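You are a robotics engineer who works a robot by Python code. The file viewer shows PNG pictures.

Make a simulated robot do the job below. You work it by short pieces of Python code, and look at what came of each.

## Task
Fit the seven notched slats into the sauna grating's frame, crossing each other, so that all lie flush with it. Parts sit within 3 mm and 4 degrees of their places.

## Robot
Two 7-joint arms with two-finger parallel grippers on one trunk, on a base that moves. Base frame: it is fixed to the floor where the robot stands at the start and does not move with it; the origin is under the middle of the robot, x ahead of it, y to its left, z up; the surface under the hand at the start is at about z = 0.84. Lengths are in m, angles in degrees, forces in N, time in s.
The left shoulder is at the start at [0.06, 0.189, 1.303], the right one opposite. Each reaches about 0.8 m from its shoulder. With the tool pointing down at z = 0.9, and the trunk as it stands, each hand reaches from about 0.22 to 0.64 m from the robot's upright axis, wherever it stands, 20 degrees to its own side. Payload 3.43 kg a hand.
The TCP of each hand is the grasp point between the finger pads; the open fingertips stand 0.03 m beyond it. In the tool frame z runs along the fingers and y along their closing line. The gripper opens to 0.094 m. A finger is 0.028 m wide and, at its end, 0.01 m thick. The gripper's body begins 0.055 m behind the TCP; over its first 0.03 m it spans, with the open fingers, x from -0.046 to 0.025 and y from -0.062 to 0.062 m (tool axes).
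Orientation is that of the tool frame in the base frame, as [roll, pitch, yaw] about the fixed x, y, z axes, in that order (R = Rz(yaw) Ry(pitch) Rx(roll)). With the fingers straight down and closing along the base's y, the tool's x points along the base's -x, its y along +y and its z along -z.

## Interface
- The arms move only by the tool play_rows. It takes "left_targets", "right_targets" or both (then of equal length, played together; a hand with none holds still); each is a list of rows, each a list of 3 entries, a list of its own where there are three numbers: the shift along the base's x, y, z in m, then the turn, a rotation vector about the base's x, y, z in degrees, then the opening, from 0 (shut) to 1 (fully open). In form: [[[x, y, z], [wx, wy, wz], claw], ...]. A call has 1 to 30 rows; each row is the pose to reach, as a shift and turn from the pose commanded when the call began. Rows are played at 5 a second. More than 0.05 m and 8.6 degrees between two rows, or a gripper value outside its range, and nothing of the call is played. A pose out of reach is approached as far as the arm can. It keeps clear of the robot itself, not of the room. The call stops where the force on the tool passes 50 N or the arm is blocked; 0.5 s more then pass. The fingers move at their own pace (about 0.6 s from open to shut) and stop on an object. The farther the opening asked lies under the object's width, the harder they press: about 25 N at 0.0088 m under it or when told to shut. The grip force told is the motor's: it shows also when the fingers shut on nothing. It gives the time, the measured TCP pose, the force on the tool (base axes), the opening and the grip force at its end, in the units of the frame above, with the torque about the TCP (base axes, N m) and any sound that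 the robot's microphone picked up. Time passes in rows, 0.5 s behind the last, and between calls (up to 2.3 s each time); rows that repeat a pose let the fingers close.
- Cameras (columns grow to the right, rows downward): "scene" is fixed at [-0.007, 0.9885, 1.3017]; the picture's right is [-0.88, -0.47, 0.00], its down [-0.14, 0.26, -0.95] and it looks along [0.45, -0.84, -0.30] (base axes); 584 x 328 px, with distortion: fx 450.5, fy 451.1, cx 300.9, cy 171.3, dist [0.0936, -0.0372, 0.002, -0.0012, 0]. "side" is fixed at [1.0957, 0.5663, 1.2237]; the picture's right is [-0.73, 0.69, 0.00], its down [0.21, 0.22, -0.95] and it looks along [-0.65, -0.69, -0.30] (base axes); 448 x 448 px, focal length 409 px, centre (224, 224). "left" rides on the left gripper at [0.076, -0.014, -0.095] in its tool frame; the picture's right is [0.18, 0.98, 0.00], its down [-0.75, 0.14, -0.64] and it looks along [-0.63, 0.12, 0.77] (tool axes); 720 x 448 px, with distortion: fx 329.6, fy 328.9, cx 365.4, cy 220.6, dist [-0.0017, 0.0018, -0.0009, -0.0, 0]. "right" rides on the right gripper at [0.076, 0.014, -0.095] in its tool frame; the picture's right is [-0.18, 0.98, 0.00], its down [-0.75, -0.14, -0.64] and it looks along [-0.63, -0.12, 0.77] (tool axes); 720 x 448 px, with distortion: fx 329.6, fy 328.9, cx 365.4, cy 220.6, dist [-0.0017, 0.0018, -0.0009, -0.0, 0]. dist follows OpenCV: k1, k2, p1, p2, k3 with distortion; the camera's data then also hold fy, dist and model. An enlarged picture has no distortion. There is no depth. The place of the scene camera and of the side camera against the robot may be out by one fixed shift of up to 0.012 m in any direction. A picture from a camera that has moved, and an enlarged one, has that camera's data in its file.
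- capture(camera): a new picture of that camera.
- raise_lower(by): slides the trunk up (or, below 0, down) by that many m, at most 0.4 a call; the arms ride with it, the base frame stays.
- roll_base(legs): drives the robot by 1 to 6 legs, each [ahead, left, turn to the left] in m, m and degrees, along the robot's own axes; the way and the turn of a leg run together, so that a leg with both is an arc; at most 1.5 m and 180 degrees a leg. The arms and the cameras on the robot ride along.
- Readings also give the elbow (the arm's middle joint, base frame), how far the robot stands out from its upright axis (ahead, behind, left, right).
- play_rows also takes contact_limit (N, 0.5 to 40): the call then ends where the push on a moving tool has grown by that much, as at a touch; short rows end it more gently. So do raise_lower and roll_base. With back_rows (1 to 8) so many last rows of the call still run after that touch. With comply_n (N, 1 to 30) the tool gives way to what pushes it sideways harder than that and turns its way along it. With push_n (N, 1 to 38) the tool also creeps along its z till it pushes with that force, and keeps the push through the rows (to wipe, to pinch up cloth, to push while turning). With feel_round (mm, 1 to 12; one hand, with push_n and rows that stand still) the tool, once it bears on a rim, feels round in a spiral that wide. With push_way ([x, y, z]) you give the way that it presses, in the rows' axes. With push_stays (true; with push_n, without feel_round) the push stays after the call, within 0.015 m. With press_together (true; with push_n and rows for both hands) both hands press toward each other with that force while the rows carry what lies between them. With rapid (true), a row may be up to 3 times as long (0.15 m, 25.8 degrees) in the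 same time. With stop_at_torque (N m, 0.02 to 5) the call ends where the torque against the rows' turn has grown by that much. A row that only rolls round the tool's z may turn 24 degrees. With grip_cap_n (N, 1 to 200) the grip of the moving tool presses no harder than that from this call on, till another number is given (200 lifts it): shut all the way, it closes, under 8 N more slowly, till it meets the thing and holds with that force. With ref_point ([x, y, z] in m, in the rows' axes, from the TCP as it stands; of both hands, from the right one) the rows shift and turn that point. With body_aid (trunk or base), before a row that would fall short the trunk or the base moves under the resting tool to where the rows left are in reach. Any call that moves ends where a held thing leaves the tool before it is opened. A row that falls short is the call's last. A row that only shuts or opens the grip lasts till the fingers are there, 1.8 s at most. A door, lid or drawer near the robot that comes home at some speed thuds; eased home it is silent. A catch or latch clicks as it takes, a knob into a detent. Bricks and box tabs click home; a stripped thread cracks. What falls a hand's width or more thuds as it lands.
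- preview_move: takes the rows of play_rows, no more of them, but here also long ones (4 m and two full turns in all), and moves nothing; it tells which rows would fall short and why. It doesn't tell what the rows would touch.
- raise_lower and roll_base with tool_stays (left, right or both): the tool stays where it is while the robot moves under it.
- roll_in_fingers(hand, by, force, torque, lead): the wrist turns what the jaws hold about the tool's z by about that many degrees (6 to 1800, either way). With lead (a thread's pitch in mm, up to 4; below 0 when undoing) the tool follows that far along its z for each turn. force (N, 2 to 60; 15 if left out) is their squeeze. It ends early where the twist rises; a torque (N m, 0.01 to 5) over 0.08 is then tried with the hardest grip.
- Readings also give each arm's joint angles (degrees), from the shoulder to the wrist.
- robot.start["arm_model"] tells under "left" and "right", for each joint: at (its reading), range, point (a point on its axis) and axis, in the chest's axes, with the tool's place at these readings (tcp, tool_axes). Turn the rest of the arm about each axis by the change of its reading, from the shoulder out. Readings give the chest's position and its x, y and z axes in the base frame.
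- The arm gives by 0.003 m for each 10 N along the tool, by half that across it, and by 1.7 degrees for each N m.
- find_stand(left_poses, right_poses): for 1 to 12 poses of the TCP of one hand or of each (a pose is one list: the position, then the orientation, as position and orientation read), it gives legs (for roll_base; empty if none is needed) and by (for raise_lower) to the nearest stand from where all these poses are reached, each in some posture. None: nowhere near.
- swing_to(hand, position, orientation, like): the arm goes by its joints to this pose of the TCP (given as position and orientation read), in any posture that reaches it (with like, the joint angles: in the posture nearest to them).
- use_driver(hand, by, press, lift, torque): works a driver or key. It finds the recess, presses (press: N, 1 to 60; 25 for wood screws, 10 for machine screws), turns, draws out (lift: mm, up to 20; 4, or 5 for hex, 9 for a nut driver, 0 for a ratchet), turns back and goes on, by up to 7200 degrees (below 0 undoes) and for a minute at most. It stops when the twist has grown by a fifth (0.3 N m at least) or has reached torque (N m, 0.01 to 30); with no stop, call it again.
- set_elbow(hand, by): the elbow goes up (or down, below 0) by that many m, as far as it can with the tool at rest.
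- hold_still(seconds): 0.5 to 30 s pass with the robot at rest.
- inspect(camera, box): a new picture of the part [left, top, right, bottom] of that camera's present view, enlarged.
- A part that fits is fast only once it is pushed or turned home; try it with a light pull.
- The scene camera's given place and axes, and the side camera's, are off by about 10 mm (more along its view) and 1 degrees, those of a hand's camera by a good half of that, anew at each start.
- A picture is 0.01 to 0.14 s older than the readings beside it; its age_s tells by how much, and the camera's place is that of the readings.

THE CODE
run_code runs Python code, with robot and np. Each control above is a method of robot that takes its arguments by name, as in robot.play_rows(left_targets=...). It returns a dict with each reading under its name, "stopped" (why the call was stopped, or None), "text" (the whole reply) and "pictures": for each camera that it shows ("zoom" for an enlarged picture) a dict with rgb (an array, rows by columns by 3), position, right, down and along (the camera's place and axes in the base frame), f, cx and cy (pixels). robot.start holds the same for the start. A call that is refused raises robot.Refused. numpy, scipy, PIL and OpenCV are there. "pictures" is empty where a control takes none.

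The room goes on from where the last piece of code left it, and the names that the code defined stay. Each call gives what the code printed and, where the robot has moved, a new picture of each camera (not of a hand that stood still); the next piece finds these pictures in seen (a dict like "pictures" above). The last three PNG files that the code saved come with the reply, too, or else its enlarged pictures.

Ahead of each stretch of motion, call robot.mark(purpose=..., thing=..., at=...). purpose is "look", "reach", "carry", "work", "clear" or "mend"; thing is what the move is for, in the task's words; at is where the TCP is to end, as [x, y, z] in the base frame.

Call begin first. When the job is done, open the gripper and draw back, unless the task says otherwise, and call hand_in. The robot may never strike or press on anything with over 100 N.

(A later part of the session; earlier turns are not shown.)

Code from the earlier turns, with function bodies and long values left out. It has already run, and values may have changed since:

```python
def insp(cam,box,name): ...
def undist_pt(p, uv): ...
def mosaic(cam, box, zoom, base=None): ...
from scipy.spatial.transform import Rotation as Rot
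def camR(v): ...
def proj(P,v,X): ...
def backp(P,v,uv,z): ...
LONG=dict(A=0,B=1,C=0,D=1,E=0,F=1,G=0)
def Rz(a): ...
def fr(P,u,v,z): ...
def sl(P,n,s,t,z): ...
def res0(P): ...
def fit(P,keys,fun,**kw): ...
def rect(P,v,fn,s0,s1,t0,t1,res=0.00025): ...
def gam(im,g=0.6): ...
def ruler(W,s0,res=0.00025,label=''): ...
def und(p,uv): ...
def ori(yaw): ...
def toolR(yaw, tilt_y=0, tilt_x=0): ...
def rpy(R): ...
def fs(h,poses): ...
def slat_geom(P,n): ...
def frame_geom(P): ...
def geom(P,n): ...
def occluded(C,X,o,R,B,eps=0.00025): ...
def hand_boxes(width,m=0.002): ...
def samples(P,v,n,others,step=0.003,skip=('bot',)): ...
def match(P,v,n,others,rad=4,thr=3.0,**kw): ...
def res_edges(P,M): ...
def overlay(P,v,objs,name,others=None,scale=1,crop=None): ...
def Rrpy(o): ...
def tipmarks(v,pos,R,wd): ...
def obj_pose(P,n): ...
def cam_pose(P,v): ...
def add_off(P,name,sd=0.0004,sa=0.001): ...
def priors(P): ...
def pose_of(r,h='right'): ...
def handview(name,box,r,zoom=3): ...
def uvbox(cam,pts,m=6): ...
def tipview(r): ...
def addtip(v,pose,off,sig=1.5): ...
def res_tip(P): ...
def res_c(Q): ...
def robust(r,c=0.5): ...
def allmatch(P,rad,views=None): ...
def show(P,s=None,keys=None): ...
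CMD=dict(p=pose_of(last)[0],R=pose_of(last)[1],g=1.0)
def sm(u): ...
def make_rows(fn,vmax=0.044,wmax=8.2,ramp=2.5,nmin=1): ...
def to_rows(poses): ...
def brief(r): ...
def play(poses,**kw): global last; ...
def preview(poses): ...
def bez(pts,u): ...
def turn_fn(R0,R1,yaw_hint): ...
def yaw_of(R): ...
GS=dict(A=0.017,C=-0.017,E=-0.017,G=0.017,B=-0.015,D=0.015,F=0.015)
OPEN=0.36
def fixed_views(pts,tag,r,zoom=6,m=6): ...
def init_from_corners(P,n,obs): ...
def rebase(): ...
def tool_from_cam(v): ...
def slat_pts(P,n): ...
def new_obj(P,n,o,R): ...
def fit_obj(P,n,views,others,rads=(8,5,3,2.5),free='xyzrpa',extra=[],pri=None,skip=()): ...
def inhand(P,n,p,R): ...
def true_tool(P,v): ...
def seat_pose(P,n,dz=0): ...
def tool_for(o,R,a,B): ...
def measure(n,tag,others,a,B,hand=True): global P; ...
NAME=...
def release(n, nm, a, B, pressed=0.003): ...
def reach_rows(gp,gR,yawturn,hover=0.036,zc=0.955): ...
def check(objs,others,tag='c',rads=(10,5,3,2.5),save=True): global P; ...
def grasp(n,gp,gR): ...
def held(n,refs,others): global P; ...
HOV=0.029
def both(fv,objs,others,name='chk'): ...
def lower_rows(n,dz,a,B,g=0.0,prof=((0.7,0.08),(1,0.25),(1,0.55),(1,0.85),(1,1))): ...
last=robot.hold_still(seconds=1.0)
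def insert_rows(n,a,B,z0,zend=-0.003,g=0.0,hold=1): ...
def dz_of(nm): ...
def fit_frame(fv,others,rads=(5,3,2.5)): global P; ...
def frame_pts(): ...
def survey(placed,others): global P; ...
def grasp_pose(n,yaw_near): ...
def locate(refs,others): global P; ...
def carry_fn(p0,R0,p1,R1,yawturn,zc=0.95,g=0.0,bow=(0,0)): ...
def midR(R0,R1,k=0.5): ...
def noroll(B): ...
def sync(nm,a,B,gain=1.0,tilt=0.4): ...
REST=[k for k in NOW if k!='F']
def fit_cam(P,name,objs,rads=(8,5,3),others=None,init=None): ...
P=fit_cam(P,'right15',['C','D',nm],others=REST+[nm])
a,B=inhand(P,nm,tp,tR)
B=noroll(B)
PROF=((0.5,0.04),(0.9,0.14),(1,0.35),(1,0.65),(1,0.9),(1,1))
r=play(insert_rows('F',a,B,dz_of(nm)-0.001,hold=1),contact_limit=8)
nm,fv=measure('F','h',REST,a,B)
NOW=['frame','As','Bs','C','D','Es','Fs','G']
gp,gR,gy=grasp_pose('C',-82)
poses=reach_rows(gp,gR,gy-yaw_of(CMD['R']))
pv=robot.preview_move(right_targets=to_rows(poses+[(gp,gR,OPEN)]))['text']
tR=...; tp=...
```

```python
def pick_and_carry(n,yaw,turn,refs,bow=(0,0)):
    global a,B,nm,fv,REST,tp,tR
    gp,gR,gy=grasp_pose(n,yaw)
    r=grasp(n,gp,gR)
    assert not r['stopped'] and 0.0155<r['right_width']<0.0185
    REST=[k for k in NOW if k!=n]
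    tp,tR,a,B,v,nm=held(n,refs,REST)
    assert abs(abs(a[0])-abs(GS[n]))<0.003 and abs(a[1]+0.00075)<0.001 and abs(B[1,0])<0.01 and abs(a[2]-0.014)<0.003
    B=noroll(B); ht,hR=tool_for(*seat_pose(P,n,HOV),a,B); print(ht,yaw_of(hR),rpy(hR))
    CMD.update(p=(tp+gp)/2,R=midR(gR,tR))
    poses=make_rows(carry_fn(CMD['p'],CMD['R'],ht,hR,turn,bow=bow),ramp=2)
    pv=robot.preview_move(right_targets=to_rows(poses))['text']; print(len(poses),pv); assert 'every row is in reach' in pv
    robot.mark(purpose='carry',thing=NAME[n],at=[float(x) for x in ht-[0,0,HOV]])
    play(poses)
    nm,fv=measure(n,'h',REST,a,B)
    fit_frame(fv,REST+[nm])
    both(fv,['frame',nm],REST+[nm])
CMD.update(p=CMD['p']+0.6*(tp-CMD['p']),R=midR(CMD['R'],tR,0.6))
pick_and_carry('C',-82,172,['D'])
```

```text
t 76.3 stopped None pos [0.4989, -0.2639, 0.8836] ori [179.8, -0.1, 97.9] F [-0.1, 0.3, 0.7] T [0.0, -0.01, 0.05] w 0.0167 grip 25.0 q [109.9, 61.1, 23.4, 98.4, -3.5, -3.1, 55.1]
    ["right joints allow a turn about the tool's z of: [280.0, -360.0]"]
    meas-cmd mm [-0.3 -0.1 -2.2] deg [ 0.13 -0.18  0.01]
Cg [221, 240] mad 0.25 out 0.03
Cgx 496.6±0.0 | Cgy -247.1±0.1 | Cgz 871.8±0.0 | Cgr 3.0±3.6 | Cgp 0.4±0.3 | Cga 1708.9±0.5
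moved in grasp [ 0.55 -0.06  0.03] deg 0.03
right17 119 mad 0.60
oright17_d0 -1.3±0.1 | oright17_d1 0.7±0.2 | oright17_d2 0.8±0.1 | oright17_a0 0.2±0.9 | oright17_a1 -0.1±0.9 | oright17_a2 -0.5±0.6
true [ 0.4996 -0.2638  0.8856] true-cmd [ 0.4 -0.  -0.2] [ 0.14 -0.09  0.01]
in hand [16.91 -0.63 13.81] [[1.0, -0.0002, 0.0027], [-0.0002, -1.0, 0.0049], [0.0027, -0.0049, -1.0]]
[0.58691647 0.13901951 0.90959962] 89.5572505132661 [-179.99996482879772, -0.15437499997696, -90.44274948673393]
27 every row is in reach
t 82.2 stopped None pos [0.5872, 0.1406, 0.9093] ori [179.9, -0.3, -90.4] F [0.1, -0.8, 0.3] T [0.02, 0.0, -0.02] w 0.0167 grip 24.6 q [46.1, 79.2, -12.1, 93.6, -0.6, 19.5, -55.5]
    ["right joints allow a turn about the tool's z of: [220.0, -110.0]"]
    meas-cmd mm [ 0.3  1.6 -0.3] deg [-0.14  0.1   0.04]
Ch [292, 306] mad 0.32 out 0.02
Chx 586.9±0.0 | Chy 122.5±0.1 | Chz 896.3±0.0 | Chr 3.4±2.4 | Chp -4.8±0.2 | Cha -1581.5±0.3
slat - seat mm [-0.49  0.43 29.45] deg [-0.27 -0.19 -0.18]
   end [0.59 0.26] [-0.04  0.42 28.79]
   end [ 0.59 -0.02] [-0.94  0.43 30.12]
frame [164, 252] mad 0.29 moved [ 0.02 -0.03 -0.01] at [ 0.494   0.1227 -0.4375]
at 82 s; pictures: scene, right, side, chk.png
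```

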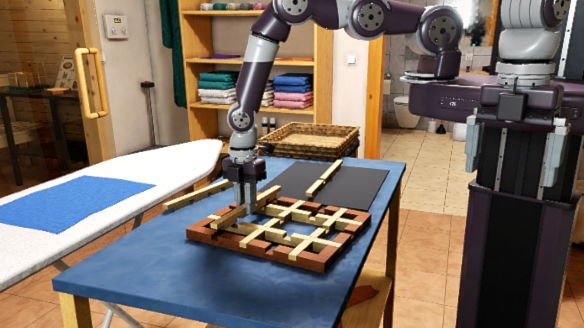

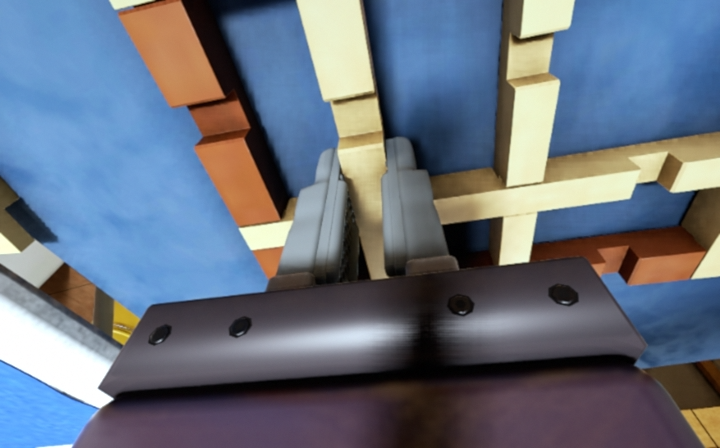

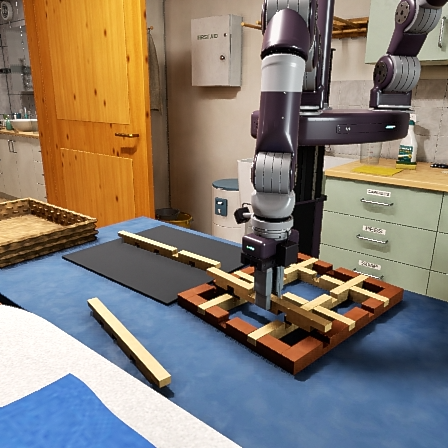

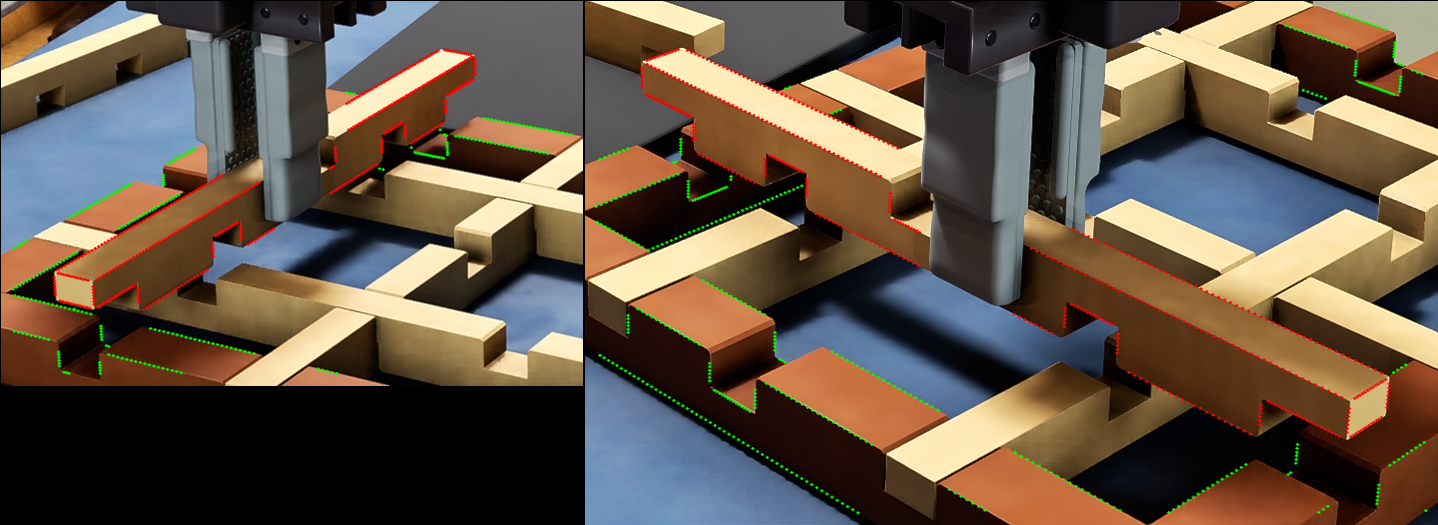

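```python
def lateral_err(nm):
    o,R=obj_pose(P,nm); so,sR=seat_pose(P,nm[0]); L=P['Ll'] if LONG[nm[0]] else P['Ls']
    return max(np.abs((o+R@[e*L/2,0,0]-so-sR@[e*L/2,0,0])[:2]).max() for e in(-1,1))
def lower_and_press(n,gain=0.8,ok=0.0016):
    global nm,fv,r
    sync(nm,a,B,gain,0)
    r=play(lower_rows(n,0.0155,a,B,prof=PROF),contact_limit=6)
    nm,fv=measure(n,'h',REST,a,B)
    if r['stopped'] or lateral_err(nm)>ok:
        both(fv,[nm],REST+[nm]); print('NOT PRESSED'); return
    press(n)
def press(n,gain=0.8):
    global nm,fv,r
    sync(nm,a,B,gain,0)
    robot.mark(purpose='work',thing=NAME[n]+': press it into its seats',at=[float(x) for x in tool_for(*seat_pose(P,n),a,B)[0]])
    r=play(insert_rows(n,a,B,dz_of(nm)-0.001,hold=1),contact_limit=8)
    nm,fv=measure(n,'h',REST,a,B)
    fit_frame(fv,REST+[nm])
    both(fv,['frame'],REST+[nm])
lower_and_press('C',0.6)
```

```text
t 83.8 stopped None pos [0.5877, 0.1398, 0.8929] ori [179.8, -0.3, -90.4] F [0.2, -0.6, -0.2] T [-0.02, -0.07, 0.06] w 0.0167 grip 24.5 q [46.0, 81.4, -11.8, 91.4, -0.7, 19.2, -55.3]
    ["right joints allow a turn about the tool's z of: [230.0, -110.0]"]
    meas-cmd mm [ 0.8  0.8 -3.2] deg [-0.14  0.2   0.05]
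Ch [265, 287] mad 0.31 out 0.02
Chx 586.7±0.0 | Chy 123.0±0.1 | Chz 882.4±0.0 | Chr 3.5±2.5 | Chp -6.0±0.2 | Cha -1580.9±0.3
slat - seat mm [-0.7   0.95 15.6 ] deg [-0.34 -0.2  -0.14]
   end [0.59 0.26] [-0.36  0.95 14.77]
   end [ 0.59 -0.02] [-1.04  0.96 16.44]
t 86.5 stopped stopped in row 9 (right hand): the force on the tool changed by as much as was asked; the commanded pose now lies on the row's line, as far along as the tool got pos [0.5892, 0.1395, 0.8797] ori [179.7, 0.0, -90.3] F [-0.7, -0.2, 0.2] T [0.16, 0.0, -0.05] w 0.0167 grip 25.5 q [46.3, 83.9, -11.3, 88.9, 0.2, 18.8, -56.8]
    ["right joints allow a turn about the tool's z of: [230.0, -110.0]", "stopped in row 9 (right hand): the force on the tool changed by as much as was asked; the commanded pose now lies on the row's line, as far along as the tool got"]
    meas-cmd mm [0. 0. 0.] deg [0. 0. 0.]
Ch [123, 143] mad 0.23 out 0.01
Chx 587.7±0.0 | Chy 122.3±0.1 | Chz 866.8±0.0 | Chr -1.5±3.4 | Chp 0.2±0.3 | Cha -1577.5±0.6
slat - seat mm [ 0.27  0.27 -0.03] deg [0.01 0.08 0.05]
   end [0.59 0.26] [ 0.15  0.27 -0.01]
   end [ 0.59 -0.02] [ 0.4   0.27 -0.06]
frame [247, 287] mad 0.24 moved [-0.05 -0.03  0.03] at [ 0.494   0.1227 -0.4113]
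at 86 s; pictures: scene, right, side, chk.png
```

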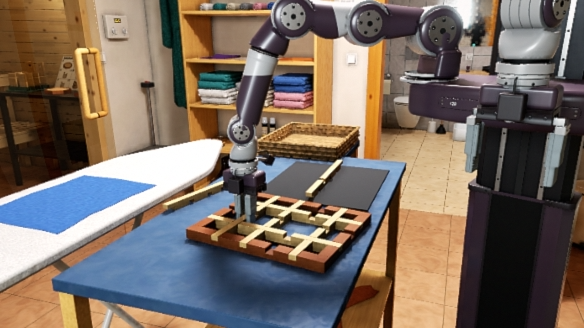

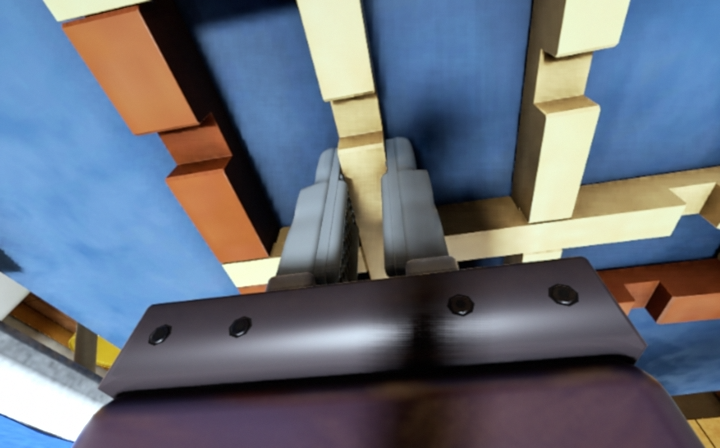

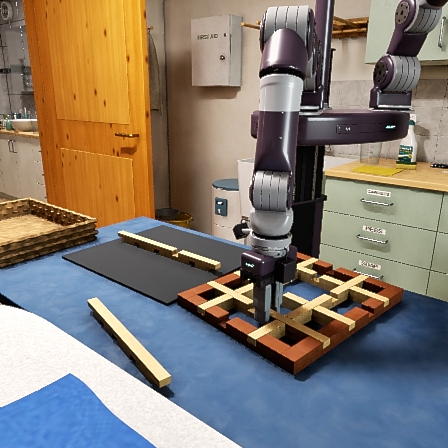

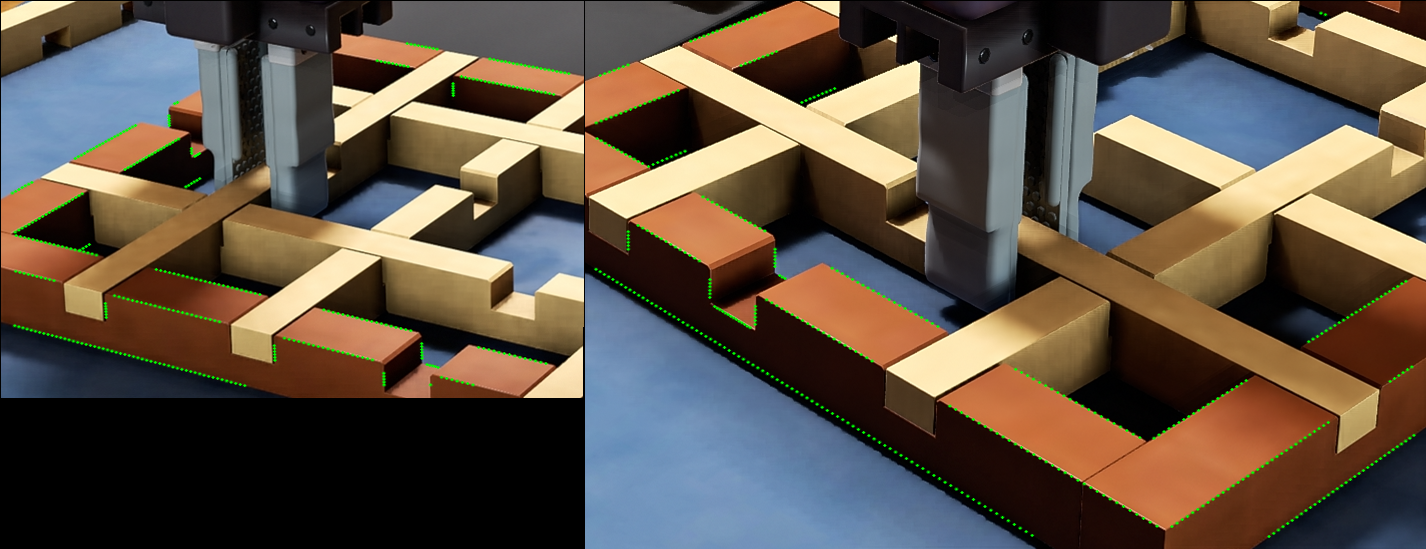

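```python
def let_go(n):
    new_obj(P,n+'s',*obj_pose(P,nm))
    if r['stopped']:
        sync(nm,a,B,1.0,0); release(n,nm,a,B,pressed=0.001)
    else: release(n,nm,a,B)
    NOW[NOW.index(n)]=n+'s'
let_go('C')
gp,gR,gy=grasp_pose('D',98); print(gp,gy)
poses=reach_rows(gp,gR,gy-yaw_of(CMD['R']))
pv=robot.preview_move(right_targets=to_rows(poses+[(gp,gR,OPEN)]))['text']; print(pv)
if 'every row is in reach' in pv:
    robot.mark(purpose='reach',thing=NAME['D'],at=[float(x) for x in gp])
    play(poses)
    survey('EBAFC',NOW)
    check(['D'],NOW)
    tp,tR,v=locate(['D','G'],NOW)
```

```text
t 88.1 stopped None pos [0.5889, 0.139, 0.914] ori [179.7, 0.0, -90.2] F [0.3, -0.8, 0.0] T [0.01, 0.0, -0.03] w 0.0339 grip 0.1 q [46.3, 77.8, -11.1, 93.8, 0.2, 19.7, -56.7]
    ["right joints allow a turn about the tool's z of: [230.0, -110.0]"]
    meas-cmd mm [ 1.7 -0.2 -2.6] deg [0.16 0.3  0.2 ]
[ 0.53955493 -0.22591004  0.88577041] 97.88641779323171
every row is in reach
t 91.1 stopped None pos [0.5402, -0.2252, 0.9196] ori [179.7, 0.1, -82.0] F [0.7, 0.1, 0.1] T [0.0, 0.0, -0.03] w 0.0339 grip 0.0 q [100.7, 67.1, -1.8, 114.3, -11.6, 0.6, -107.6]
    ["right joints allow a turn about the tool's z of: [360.0, -210.0]"]
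    meas-cmd mm [ 0.6  0.7 -2.2] deg [0.06 0.31 0.11]
frame [768, 848] mad 0.24 moved [-0.    0.07 -0.02] at [ 0.494   0.1228 -0.4337]
E ends - seat mm [[0.2, 0.0, -0.1], [-0.1, 0.1, -0.0]] Es [154, 168] mad 0.20 out 0.00
B ends - seat mm [[0.0, 0.3, -0.0], [0.0, -0.2, -0.1]] Bs [221, 197] mad 0.12 out 0.00
A ends - seat mm [[-0.1, 0.0, -0.0], [0.1, 0.0, -0.1]] As [161, 176] mad 0.18 out 0.00
F ends - seat mm [[0.0, -0.2, -0.0], [0.0, 0.3, -0.1]] Fs [231, 210] mad 0.13 out 0.01
C ends - seat mm [[0.3, 0.4, -0.0], [0.4, 0.4, -0.0]] Cs [170, 211] mad 0.19 out 0.00
D [362, 414] mad 0.25 out 0.01
Dx 542.4±0.0 | Dy -240.7±0.1 | Da 1708.4±0.3
    D moved mm [0.01 0.   0.  ] deg -0.00
right18 132 mad 0.40
oright18_d0 -2.5±0.1 | oright18_d1 0.9±0.2 | oright18_d2 1.8±0.2 | oright18_a0 0.0±0.9 | oright18_a1 2.0±0.8 | oright18_a2 0.3±0.5
true [ 0.5375 -0.2243  0.9207] true-cmd [-2.1  1.6 -1.1] [-0.11  0.16 -0.01]
at 91 s; pictures: scene, right, side, chk.png
```

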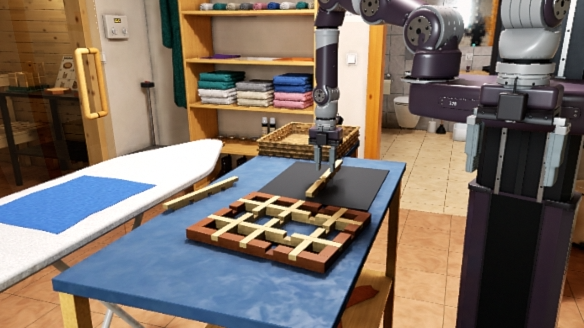

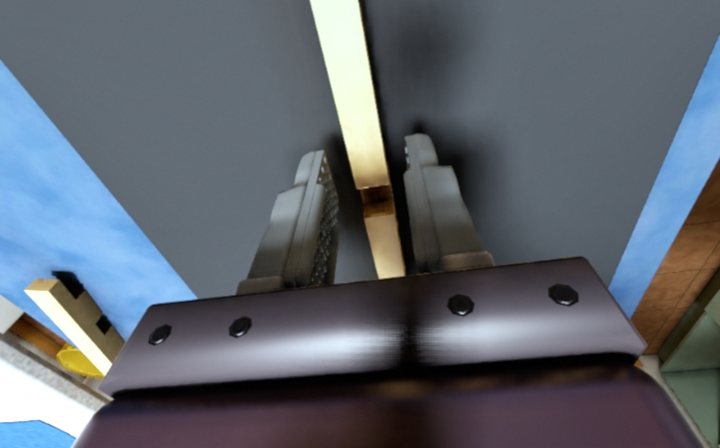

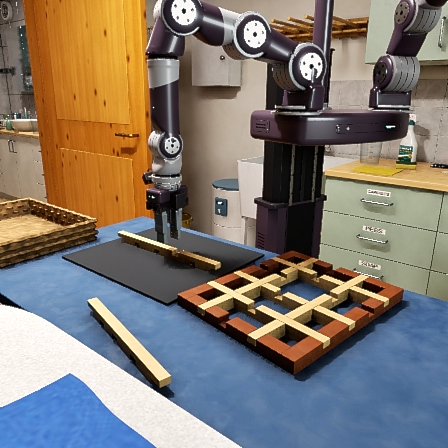

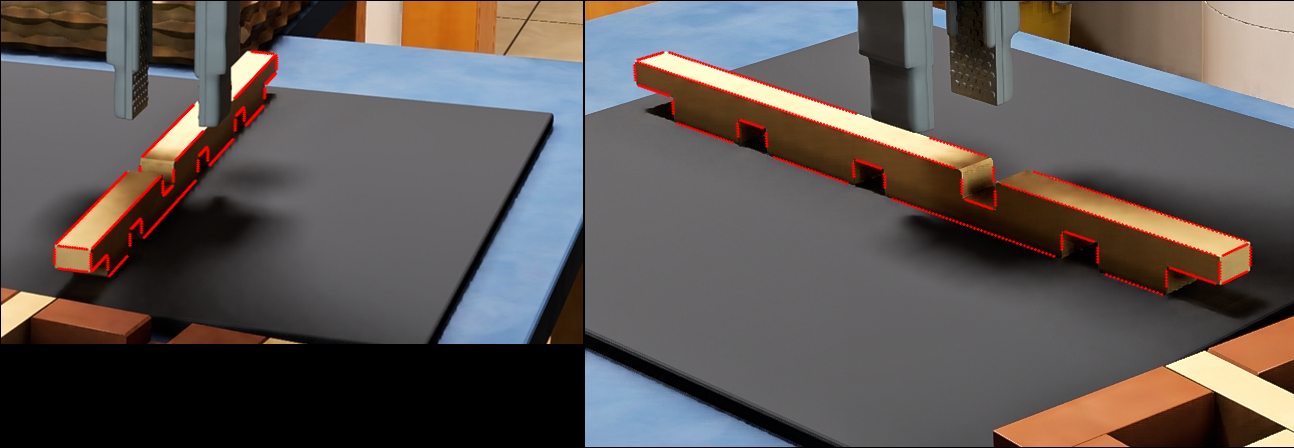

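```python
CMD.update(p=CMD['p']+0.55*(tp-CMD['p']))
pick_and_carry('D',98,82,['G'])
```

```text
t 93.9 stopped None pos [0.541, -0.2238, 0.883] ori [179.6, 0.2, -82.0] F [0.2, 0.0, 0.4] T [-0.06, -0.08, 0.02] w 0.0169 grip 25.2 q [100.6, 69.5, 5.1, 106.0, -11.2, -0.4, -107.9]
    ["right joints allow a turn about the tool's z of: [360.0, -210.0]"]
    meas-cmd mm [ 1.4  2.1 -2.8] deg [0.14 0.42 0.12]
Dg [288, 362] mad 0.26 out 0.02
Dgx 542.4±0.0 | Dgy -239.9±0.1 | Dgz 871.9±0.0 | Dgr 2.6±2.9 | Dgp 0.4±0.2 | Dga 1708.9±0.3
moved in grasp [0.06 0.72 0.16] deg 0.03
right19 68 mad 0.76
oright19_d0 -1.8±0.1 | oright19_d1 0.8±0.3 | oright19_d2 1.7±0.3 | oright19_a0 0.1±1.0 | oright19_a1 0.9±0.9 | oright19_a2 0.7±0.7
true [ 0.5394 -0.2249  0.8862] true-cmd [-0.1  1.   0.4] [0.06 0.2  0.1 ]
in hand [15.36 -0.93 14.22] [[-1.0, -0.0013, -0.0019], [-0.0013, 1.0, 0.0007], [0.0019, 0.0007, -1.0]]
[0.47854509 0.10805383 0.91008327] 179.64018871102522 [-179.9998582359508, 0.10990286235422306, -0.3598112889747979]
16 every row is in reach
t 98.2 stopped None pos [0.4819, 0.1071, 0.9062] ori [179.8, 0.2, -0.6] F [-1.2, -1.0, -1.4] T [0.03, -0.01, -0.01] w 0.0169 grip 24.9 q [40.9, 57.6, 18.8, 103.7, -13.5, 0.2, -127.4]
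    ["right joints allow a turn about the tool's z of: [360.0, -190.0]"]
    meas-cmd mm [ 3.4 -1.  -3.9] deg [-0.2   0.09 -0.24]
Dh [388, 361] mad 0.26 out 0.02
Dhx 497.5±0.0 | Dhy 105.8±0.1 | Dhz 896.1±0.0 | Dhr -3.5±2.2 | Dhp 0.4±0.3 | Dha 3130.7±0.4
slat - seat mm [ 3.62 -3.14 29.26] deg [ 0.2  -0.03 -0.19]
   end [0.67 0.11] [ 3.62 -3.72 29.33]
   end [0.32 0.11] [ 3.63 -2.55 29.18]
frame [280, 188] mad 0.23 moved [-0.01 -0.    0.  ] at [ 0.494   0.1228 -0.4327]
at 98 s; pictures: scene, right, side, chk.png
```

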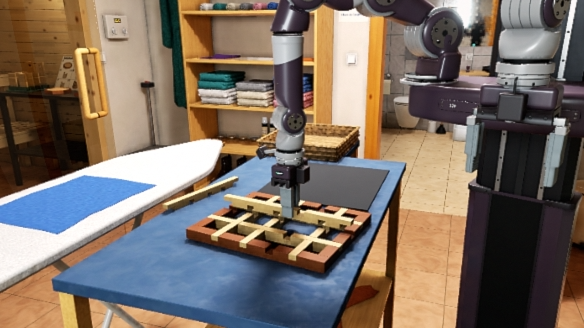

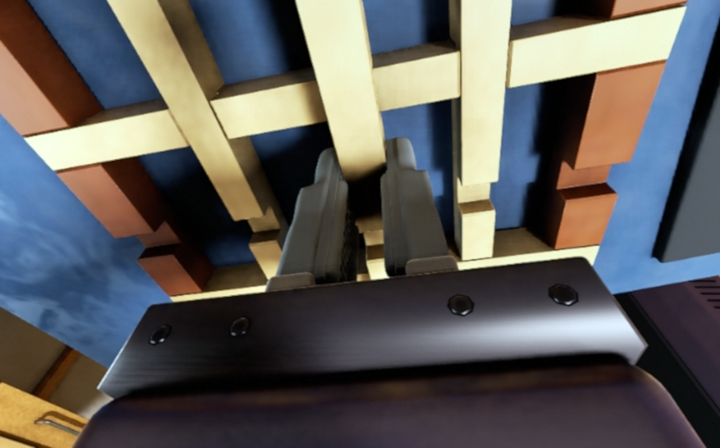

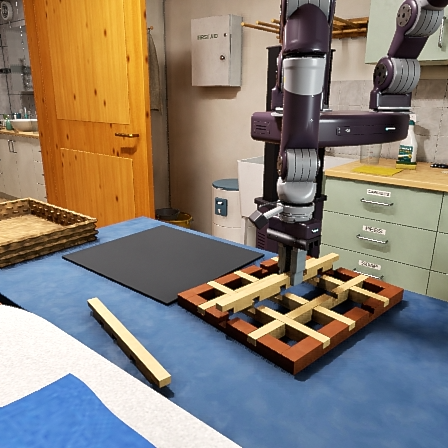

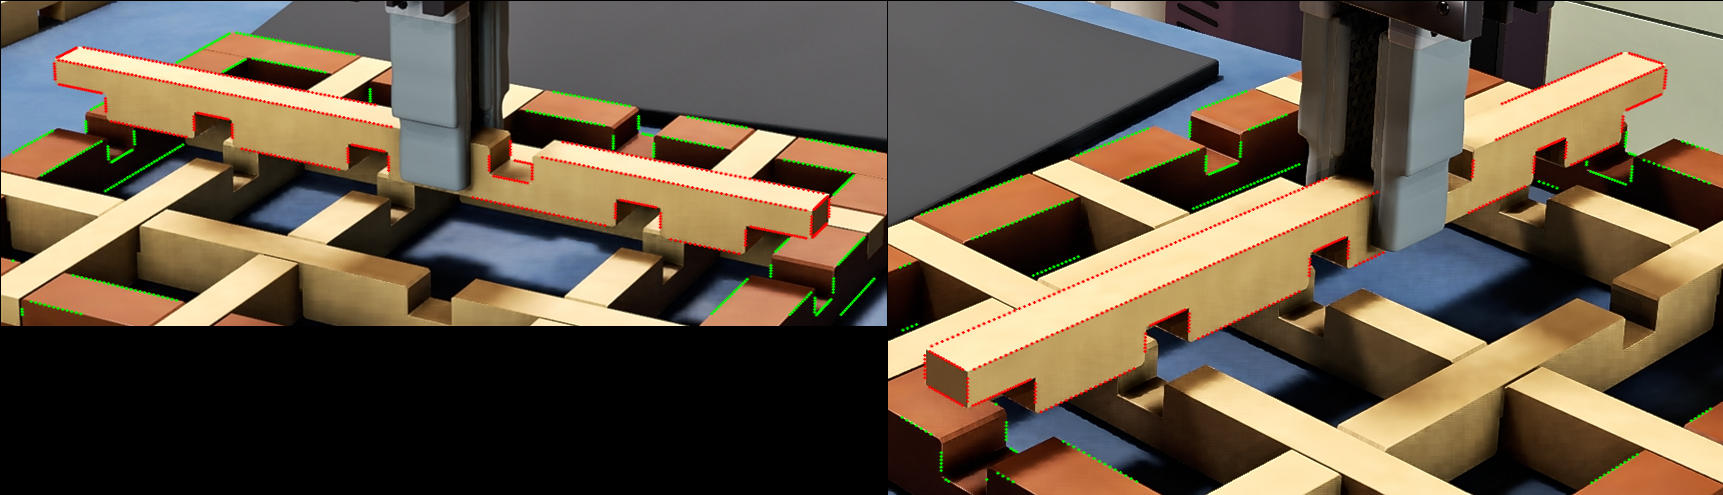

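```python
PROF=((0.4,0.02),(0.8,0.08),(1,0.18),(1,0.35),(1,0.65),(1,0.9),(1,1))
lower_and_press('D',0.85)
```

```text
t 100.0 stopped None pos [0.4776, 0.1104, 0.8953] ori [179.8, 0.1, -0.1] F [0.0, 0.4, -0.4] T [-0.05, -0.01, 0.05] w 0.0169 grip 24.6 q [39.9, 56.3, 25.4, 97.8, -14.9, 0.6, -125.5]
    ["right joints allow a turn about the tool's z of: [360.0, -190.0]"]
    meas-cmd mm [-0.9  2.4 -1.3] deg [-0.2  -0.01  0.26]
Dh [375, 351] mad 0.31 out 0.02
Dhx 493.6±0.0 | Dhy 108.4±0.1 | Dhz 883.7±0.0 | Dhr -1.6±2.3 | Dhp 1.1±0.3 | Dha 3138.8±0.4
slat - seat mm [-0.27 -0.48 16.87] deg [ 0.09 -0.07  0.27]
   end [0.67 0.11] [-0.26  0.35 17.07]
   end [0.32 0.11] [-0.27 -1.31 16.67]
t 101.6 stopped stopped in row 6 (right hand): the force on the tool changed by as much as was asked; the commanded pose now lies on the row's line, as far along as the tool got pos [0.4761, 0.1116, 0.8888] ori [179.8, 0.3, -0.6] F [0.6, 0.6, 0.5] T [0.0, 0.16, -0.07] w 0.0169 grip 25.0 q [39.7, 58.0, 24.2, 97.8, -14.4, 0.3, -125.3]
    ["right joints allow a turn about the tool's z of: [360.0, -190.0]", "stopped in row 6 (right hand): the force on the tool changed by as much as was asked; the commanded pose now lies on the row's line, as far along as the tool got"]
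    meas-cmd mm [0. 0. 0.] deg [0. 0. 0.]
Dh [299, 258] mad 0.22 out 0.02
Dhx 492.8±0.1 | Dhy 109.7±0.1 | Dhz 877.8±0.0 | Dhr 3.2±2.3 | Dhp -6.1±0.3 | Dha 3128.9±0.5
slat - seat mm [-1.11  0.77 10.98] deg [-0.18  0.35 -0.3 ]
   end [0.67 0.11] [-1.12 -0.14  9.92]
   end [0.32 0.11] [-1.1   1.68 12.05]
frame [308, 238] mad 0.23 moved [-0.69 -0.19 -0.02] at [ 0.4933  0.1226 -0.4545]
at 102 s; pictures: scene, right, side, chk.png
```

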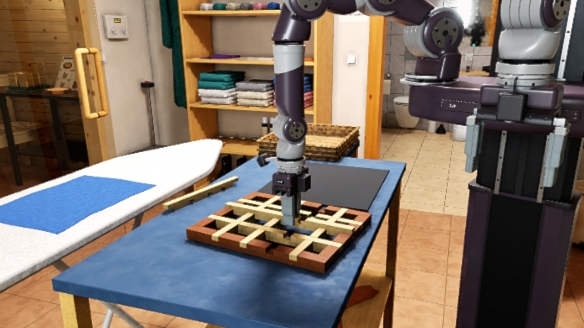

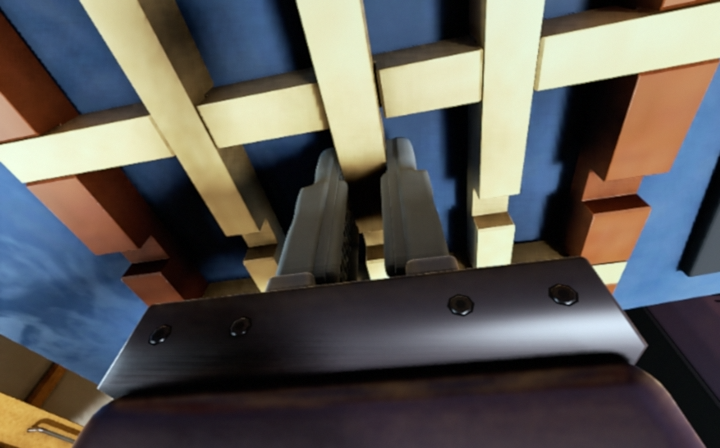

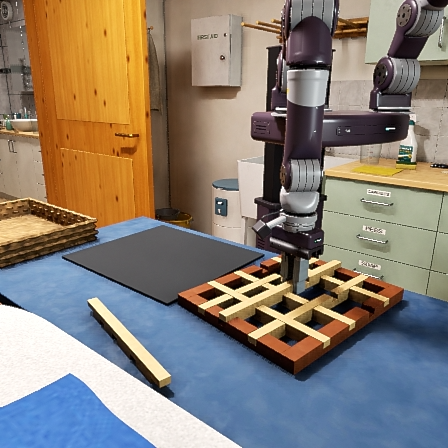

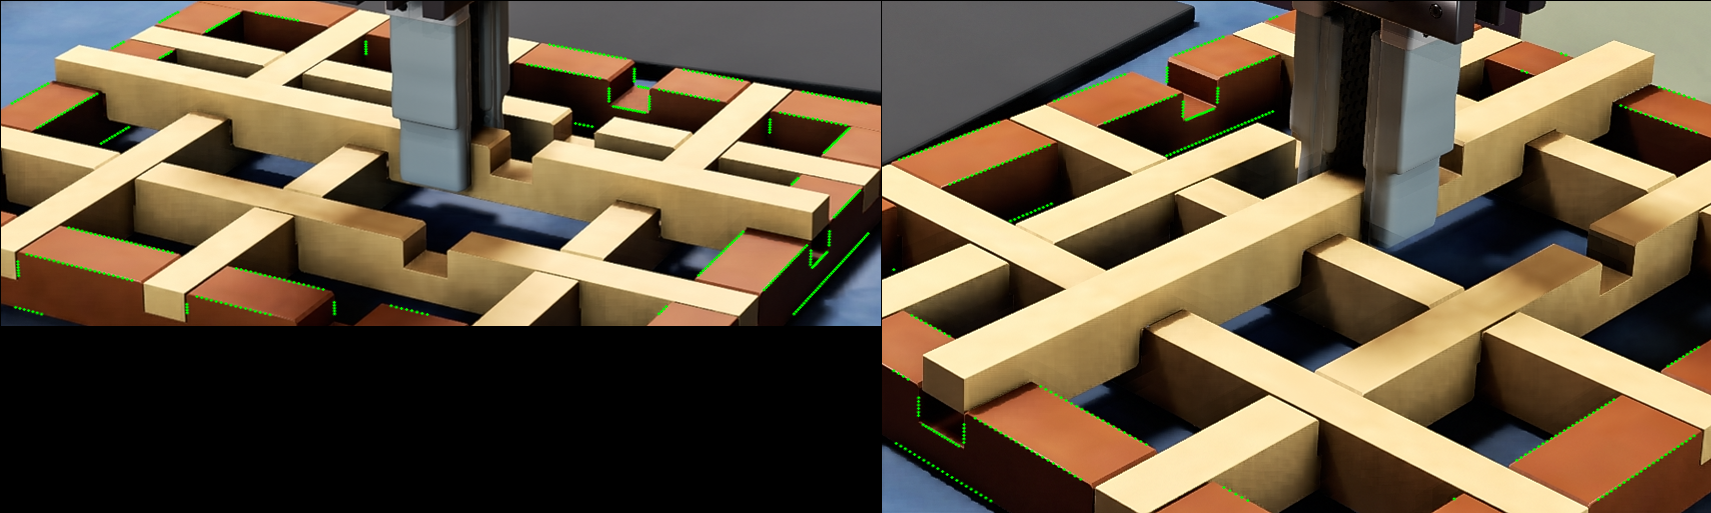

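```python
sync(nm,a,B,0.65,0)
z=dz_of(nm)+0.0004
robot.mark(purpose='mend',thing=NAME['D']+': line it up with its seats',at=[float(x) for x in tool_for(*seat_pose(P,'D',z),a,B)[0]])
r=play(lower_rows('D',z,a,B,prof=((0.4,1),(0.8,1),(1,1))),contact_limit=6)
nm,fv=measure('D','h',REST,a,B)
fit_frame(fv,REST+[nm])
both(fv,[nm],REST+[nm])
```

```text
t 102.7 stopped None pos [0.4762, 0.1104, 0.8886] ori [179.9, -0.1, -0.1] F [-2.4, 0.5, 0.7] T [0.02, -0.06, 0.07] w 0.0169 grip 25.1 q [40.0, 56.0, 28.0, 95.4, -15.4, 0.5, -125.0]
    ["right joints allow a turn about the tool's z of: [360.0, -190.0]"]
    meas-cmd mm [-1.6  2.5 -3.9] deg [-0.1  -0.21  0.28]
Dh [308, 271] mad 0.20 out 0.02
Dhx 493.7±0.1 | Dhy 109.0±0.1 | Dhz 877.9±0.0 | Dhr -0.6±2.3 | Dhp 0.9±0.3 | Dha 3137.3±0.4
slat - seat mm [ 0.52  0.27 11.02] deg [ 0.03 -0.05  0.21]
   end [0.67 0.11] [ 0.53  0.91 11.19]
   end [0.32 0.11] [ 0.52 -0.36 10.86]
frame [293, 225] mad 0.27 moved [-0.01  0.03 -0.  ] at [ 0.4933  0.1226 -0.4585]
at 103 s; pictures: scene, side, chk.png
```

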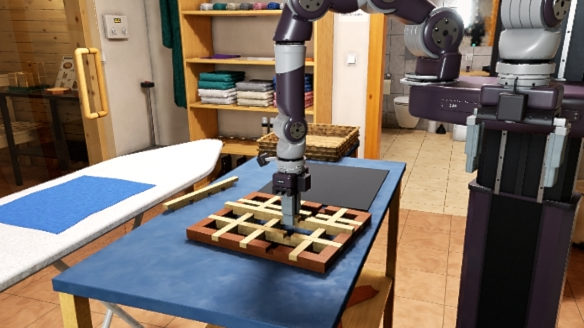

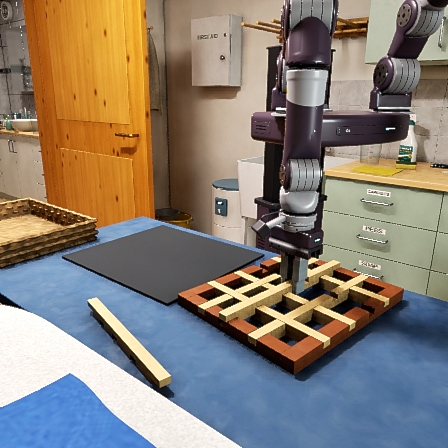

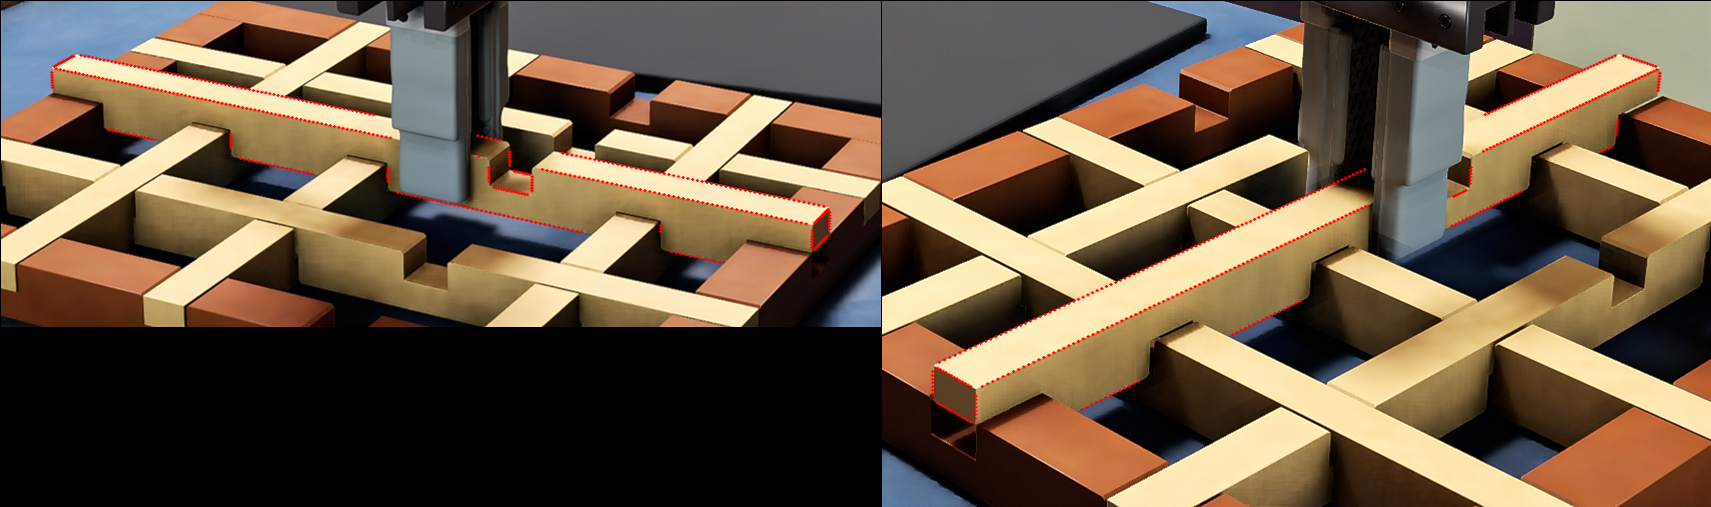

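```python
def press(n,gain=0.8,limit=8,start=0.001):
    global nm,fv,r
    sync(nm,a,B,gain,0)
    robot.mark(purpose='work',thing=NAME[n]+': press it into its seats',at=[float(x) for x in tool_for(*seat_pose(P,n),a,B)[0]])
    r=play(insert_rows(n,a,B,dz_of(nm)-start,hold=1),contact_limit=limit)
    nm,fv=measure(n,'h',REST,a,B)
    fit_frame(fv,REST+[nm])
    both(fv,['frame'],REST+[nm])
press('D',0.0,limit=12,start=0.0015)
```

```text
t 104.3 stopped None pos [0.4766, 0.1109, 0.8777] ori [179.9, 0.0, -0.2] F [1.3, -0.5, 5.8] T [-0.02, 0.02, -0.03] w 0.0169 grip 24.8 q [39.9, 57.6, 29.2, 93.0, -15.7, 0.2, -124.5]
    ["right joints allow a turn about the tool's z of: [360.0, -190.0]"]
    meas-cmd mm [-1.2  3.  -0.4] deg [-0.1  -0.11  0.18]
Dh [209, 172] mad 0.17 out 0.01
Dhx 492.8±0.1 | Dhy 109.0±0.1 | Dhz 866.7±0.1 | Dhr -0.2±2.8 | Dhp 0.1±0.4 | Dha 3135.0±0.6
slat - seat mm [-0.36  0.32 -0.11] deg [ 0.01 -0.01  0.08]
   end [0.67 0.11] [-0.36  0.57 -0.09]
   end [0.32 0.11] [-0.36  0.07 -0.13]
frame [320, 239] mad 0.22 moved [0.09 0.13 0.03] at [ 0.4934  0.1227 -0.433 ]
at 104 s; pictures: scene, right, side, chk.png
```

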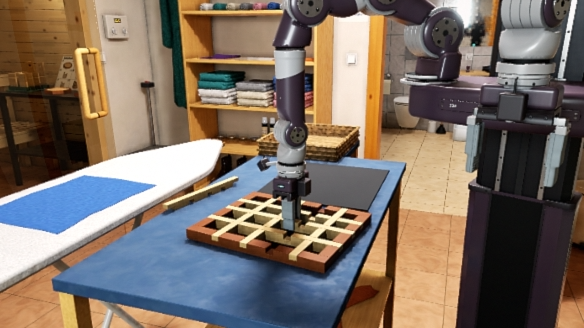

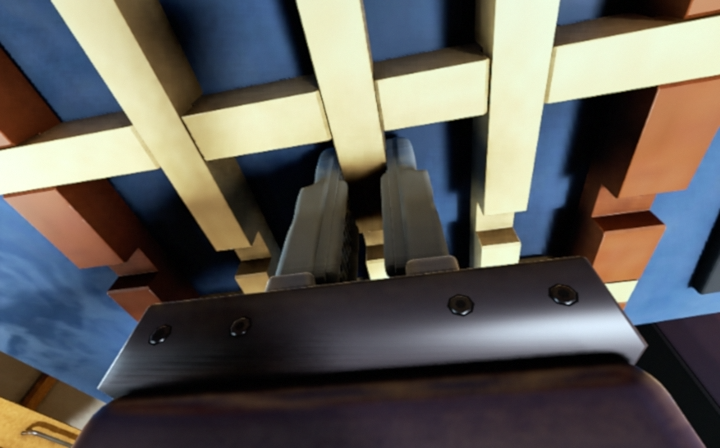

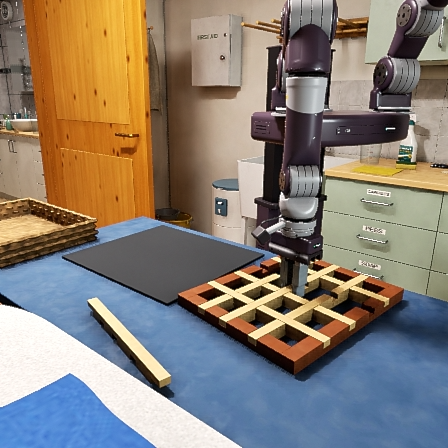

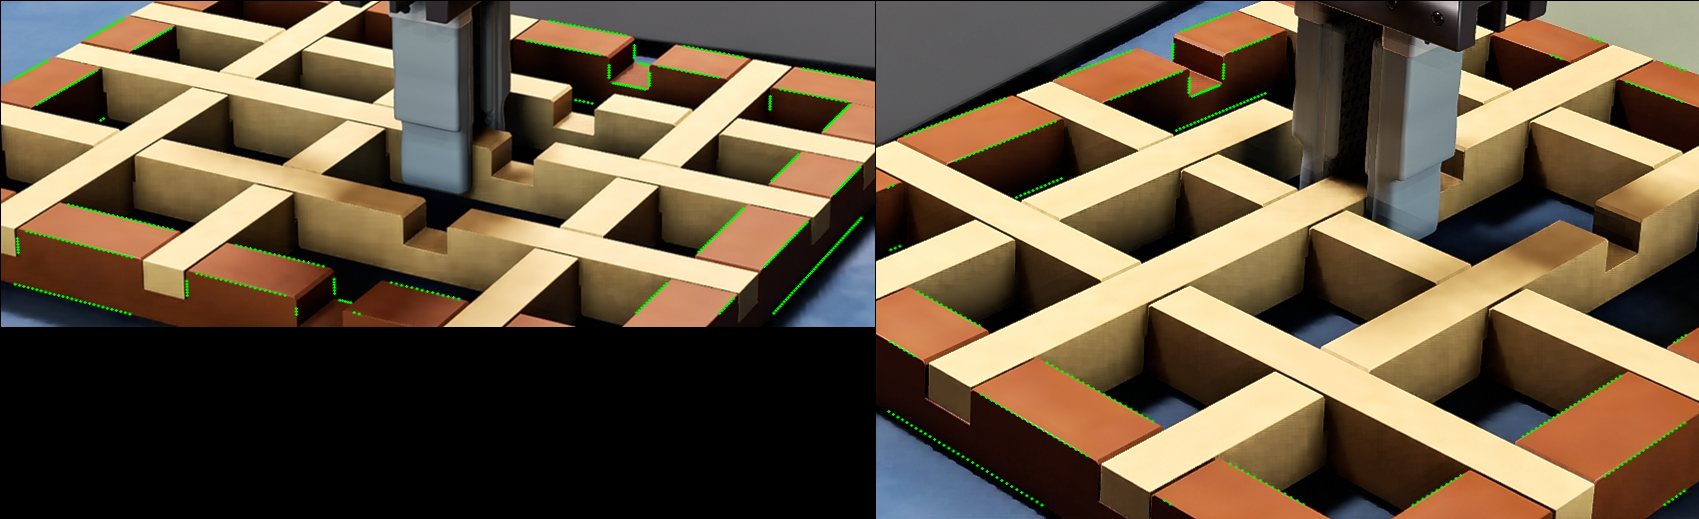

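```python
print(last['chest position'],last['trunk travel left (down, up)'])
def g_pose(s,th,yaw_near=84,depth=0.0175):
    o,R=obj_pose(P,'G'); a_=np.degrees(P['Ga']); yaw=a_+180*round((yaw_near-a_)/180)
    Rt=Rot.from_rotvec(-np.radians(th)*R[:,0]).as_matrix()@toolR(yaw)
    tip=o+R@np.array([s,0,-depth/2])+Rt[:,2]*depth/2
    return tip-0.03*Rt[:,2]+Rt[:,1]*0.00075,Rt,yaw
for s_ in(-0.042,0.017):
    for th in (6,8,10,12,14):
        gp,gR,gy=g_pose(s_,th)
        up=CMD['p']+[0,0,0.05]
        ps=[(up,CMD['R'],OPEN),(gp+[-0.05,0,0.07],gR,OPEN),(gp-0.035*gR[:,2],gR,OPEN),(gp,gR,OPEN)]
        print(s_,th,gp.round(3),gR[:,2].round(2),robot.preview_move(right_targets=to_rows(ps))['text'][:420].replace('\n',' | '))
```

```text
[0.0257, -0.1231, 1.2947] [-0.867, 0.123]
-0.042 6 [ 0.802 -0.017  0.876] [ 0.1  -0.01 -0.99] right hand would fall short: row 4 (row 4: joint 6 at its end (1 is at the shoulder); short by 0.023 m and 0.0 degrees; the last pose is in reach with the trunk moved by -0.05 m; with body_aid the robot looks for a place from which the rows are in reach)
-0.042 8 [ 0.801 -0.017  0.876] [ 0.14 -0.02 -0.99] right hand would fall short: row 4 (row 4: joint 6 at its end (1 is at the shoulder); short by 0.009 m and 0.0 degrees; the last pose is in reach with the trunk moved by -0.05 m; with body_aid the robot looks for a place from which the rows are in reach)
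-0.042 10 [ 0.801 -0.017  0.876] [ 0.17 -0.02 -0.98] every row is in reach
-0.042 12 [ 0.8   -0.017  0.876] [ 0.21 -0.02 -0.98] every row is in reach
-0.042 14 [ 0.799 -0.017  0.876] [ 0.24 -0.03 -0.97] every row is in reach
0.017 6 [0.809 0.041 0.876] [ 0.1  -0.01 -0.99] right hand would fall short: row 3, 4 (row 3: joint 6 at its end (1 is at the shoulder); short by 0.017 m and 0.0 degrees; no clear posture reaches the last pose from here; it does with the base 0.0 m ahead and -0.1 to the left; with body_aid the robot looks for a place from which the rows are in reach)
0.017 8 [0.808 0.041 0.876] [ 0.14 -0.02 -0.99] right hand would fall short: row 3, 4 (row 3: joint 6 at its end (1 is at the shoulder); short by 0.007 m and 0.0 degrees; the last pose is in reach with the trunk moved by -0.1 m; with body_aid the robot looks for a place from which the rows are in reach)
0.017 10 [0.807 0.042 0.876] [ 0.17 -0.02 -0.98] right hand would fall short: row 4 (row 4: joint 6 at its end (1 is at the shoulder); short by 0.029 m and 0.0 degrees; the last pose is in reach with the trunk moved by -0.05 m; with body_aid the robot looks for a place from which the rows are in reach)
0.017 12 [0.806 0.042 0.876] [ 0.21 -0.02 -0.98] right hand would fall short: row 4 (row 4: the arm is stretched; short by 0.016 m and 0.0 degrees; the last pose is in reach with the trunk moved by -0.05 m; with body_aid the robot looks for a place from which the rows are in reach)
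0.017 14 [0.806 0.042 0.876] [ 0.24 -0.03 -0.97] right hand would fall short: row 4 (row 4: the arm is stretched; short by 0.006 m and 0.0 degrees; the last pose is in reach with the trunk moved by -0.05 m; with body_aid the robot looks for a place from which the rows are in reach)
at 104 s; pictures: scene, side
```

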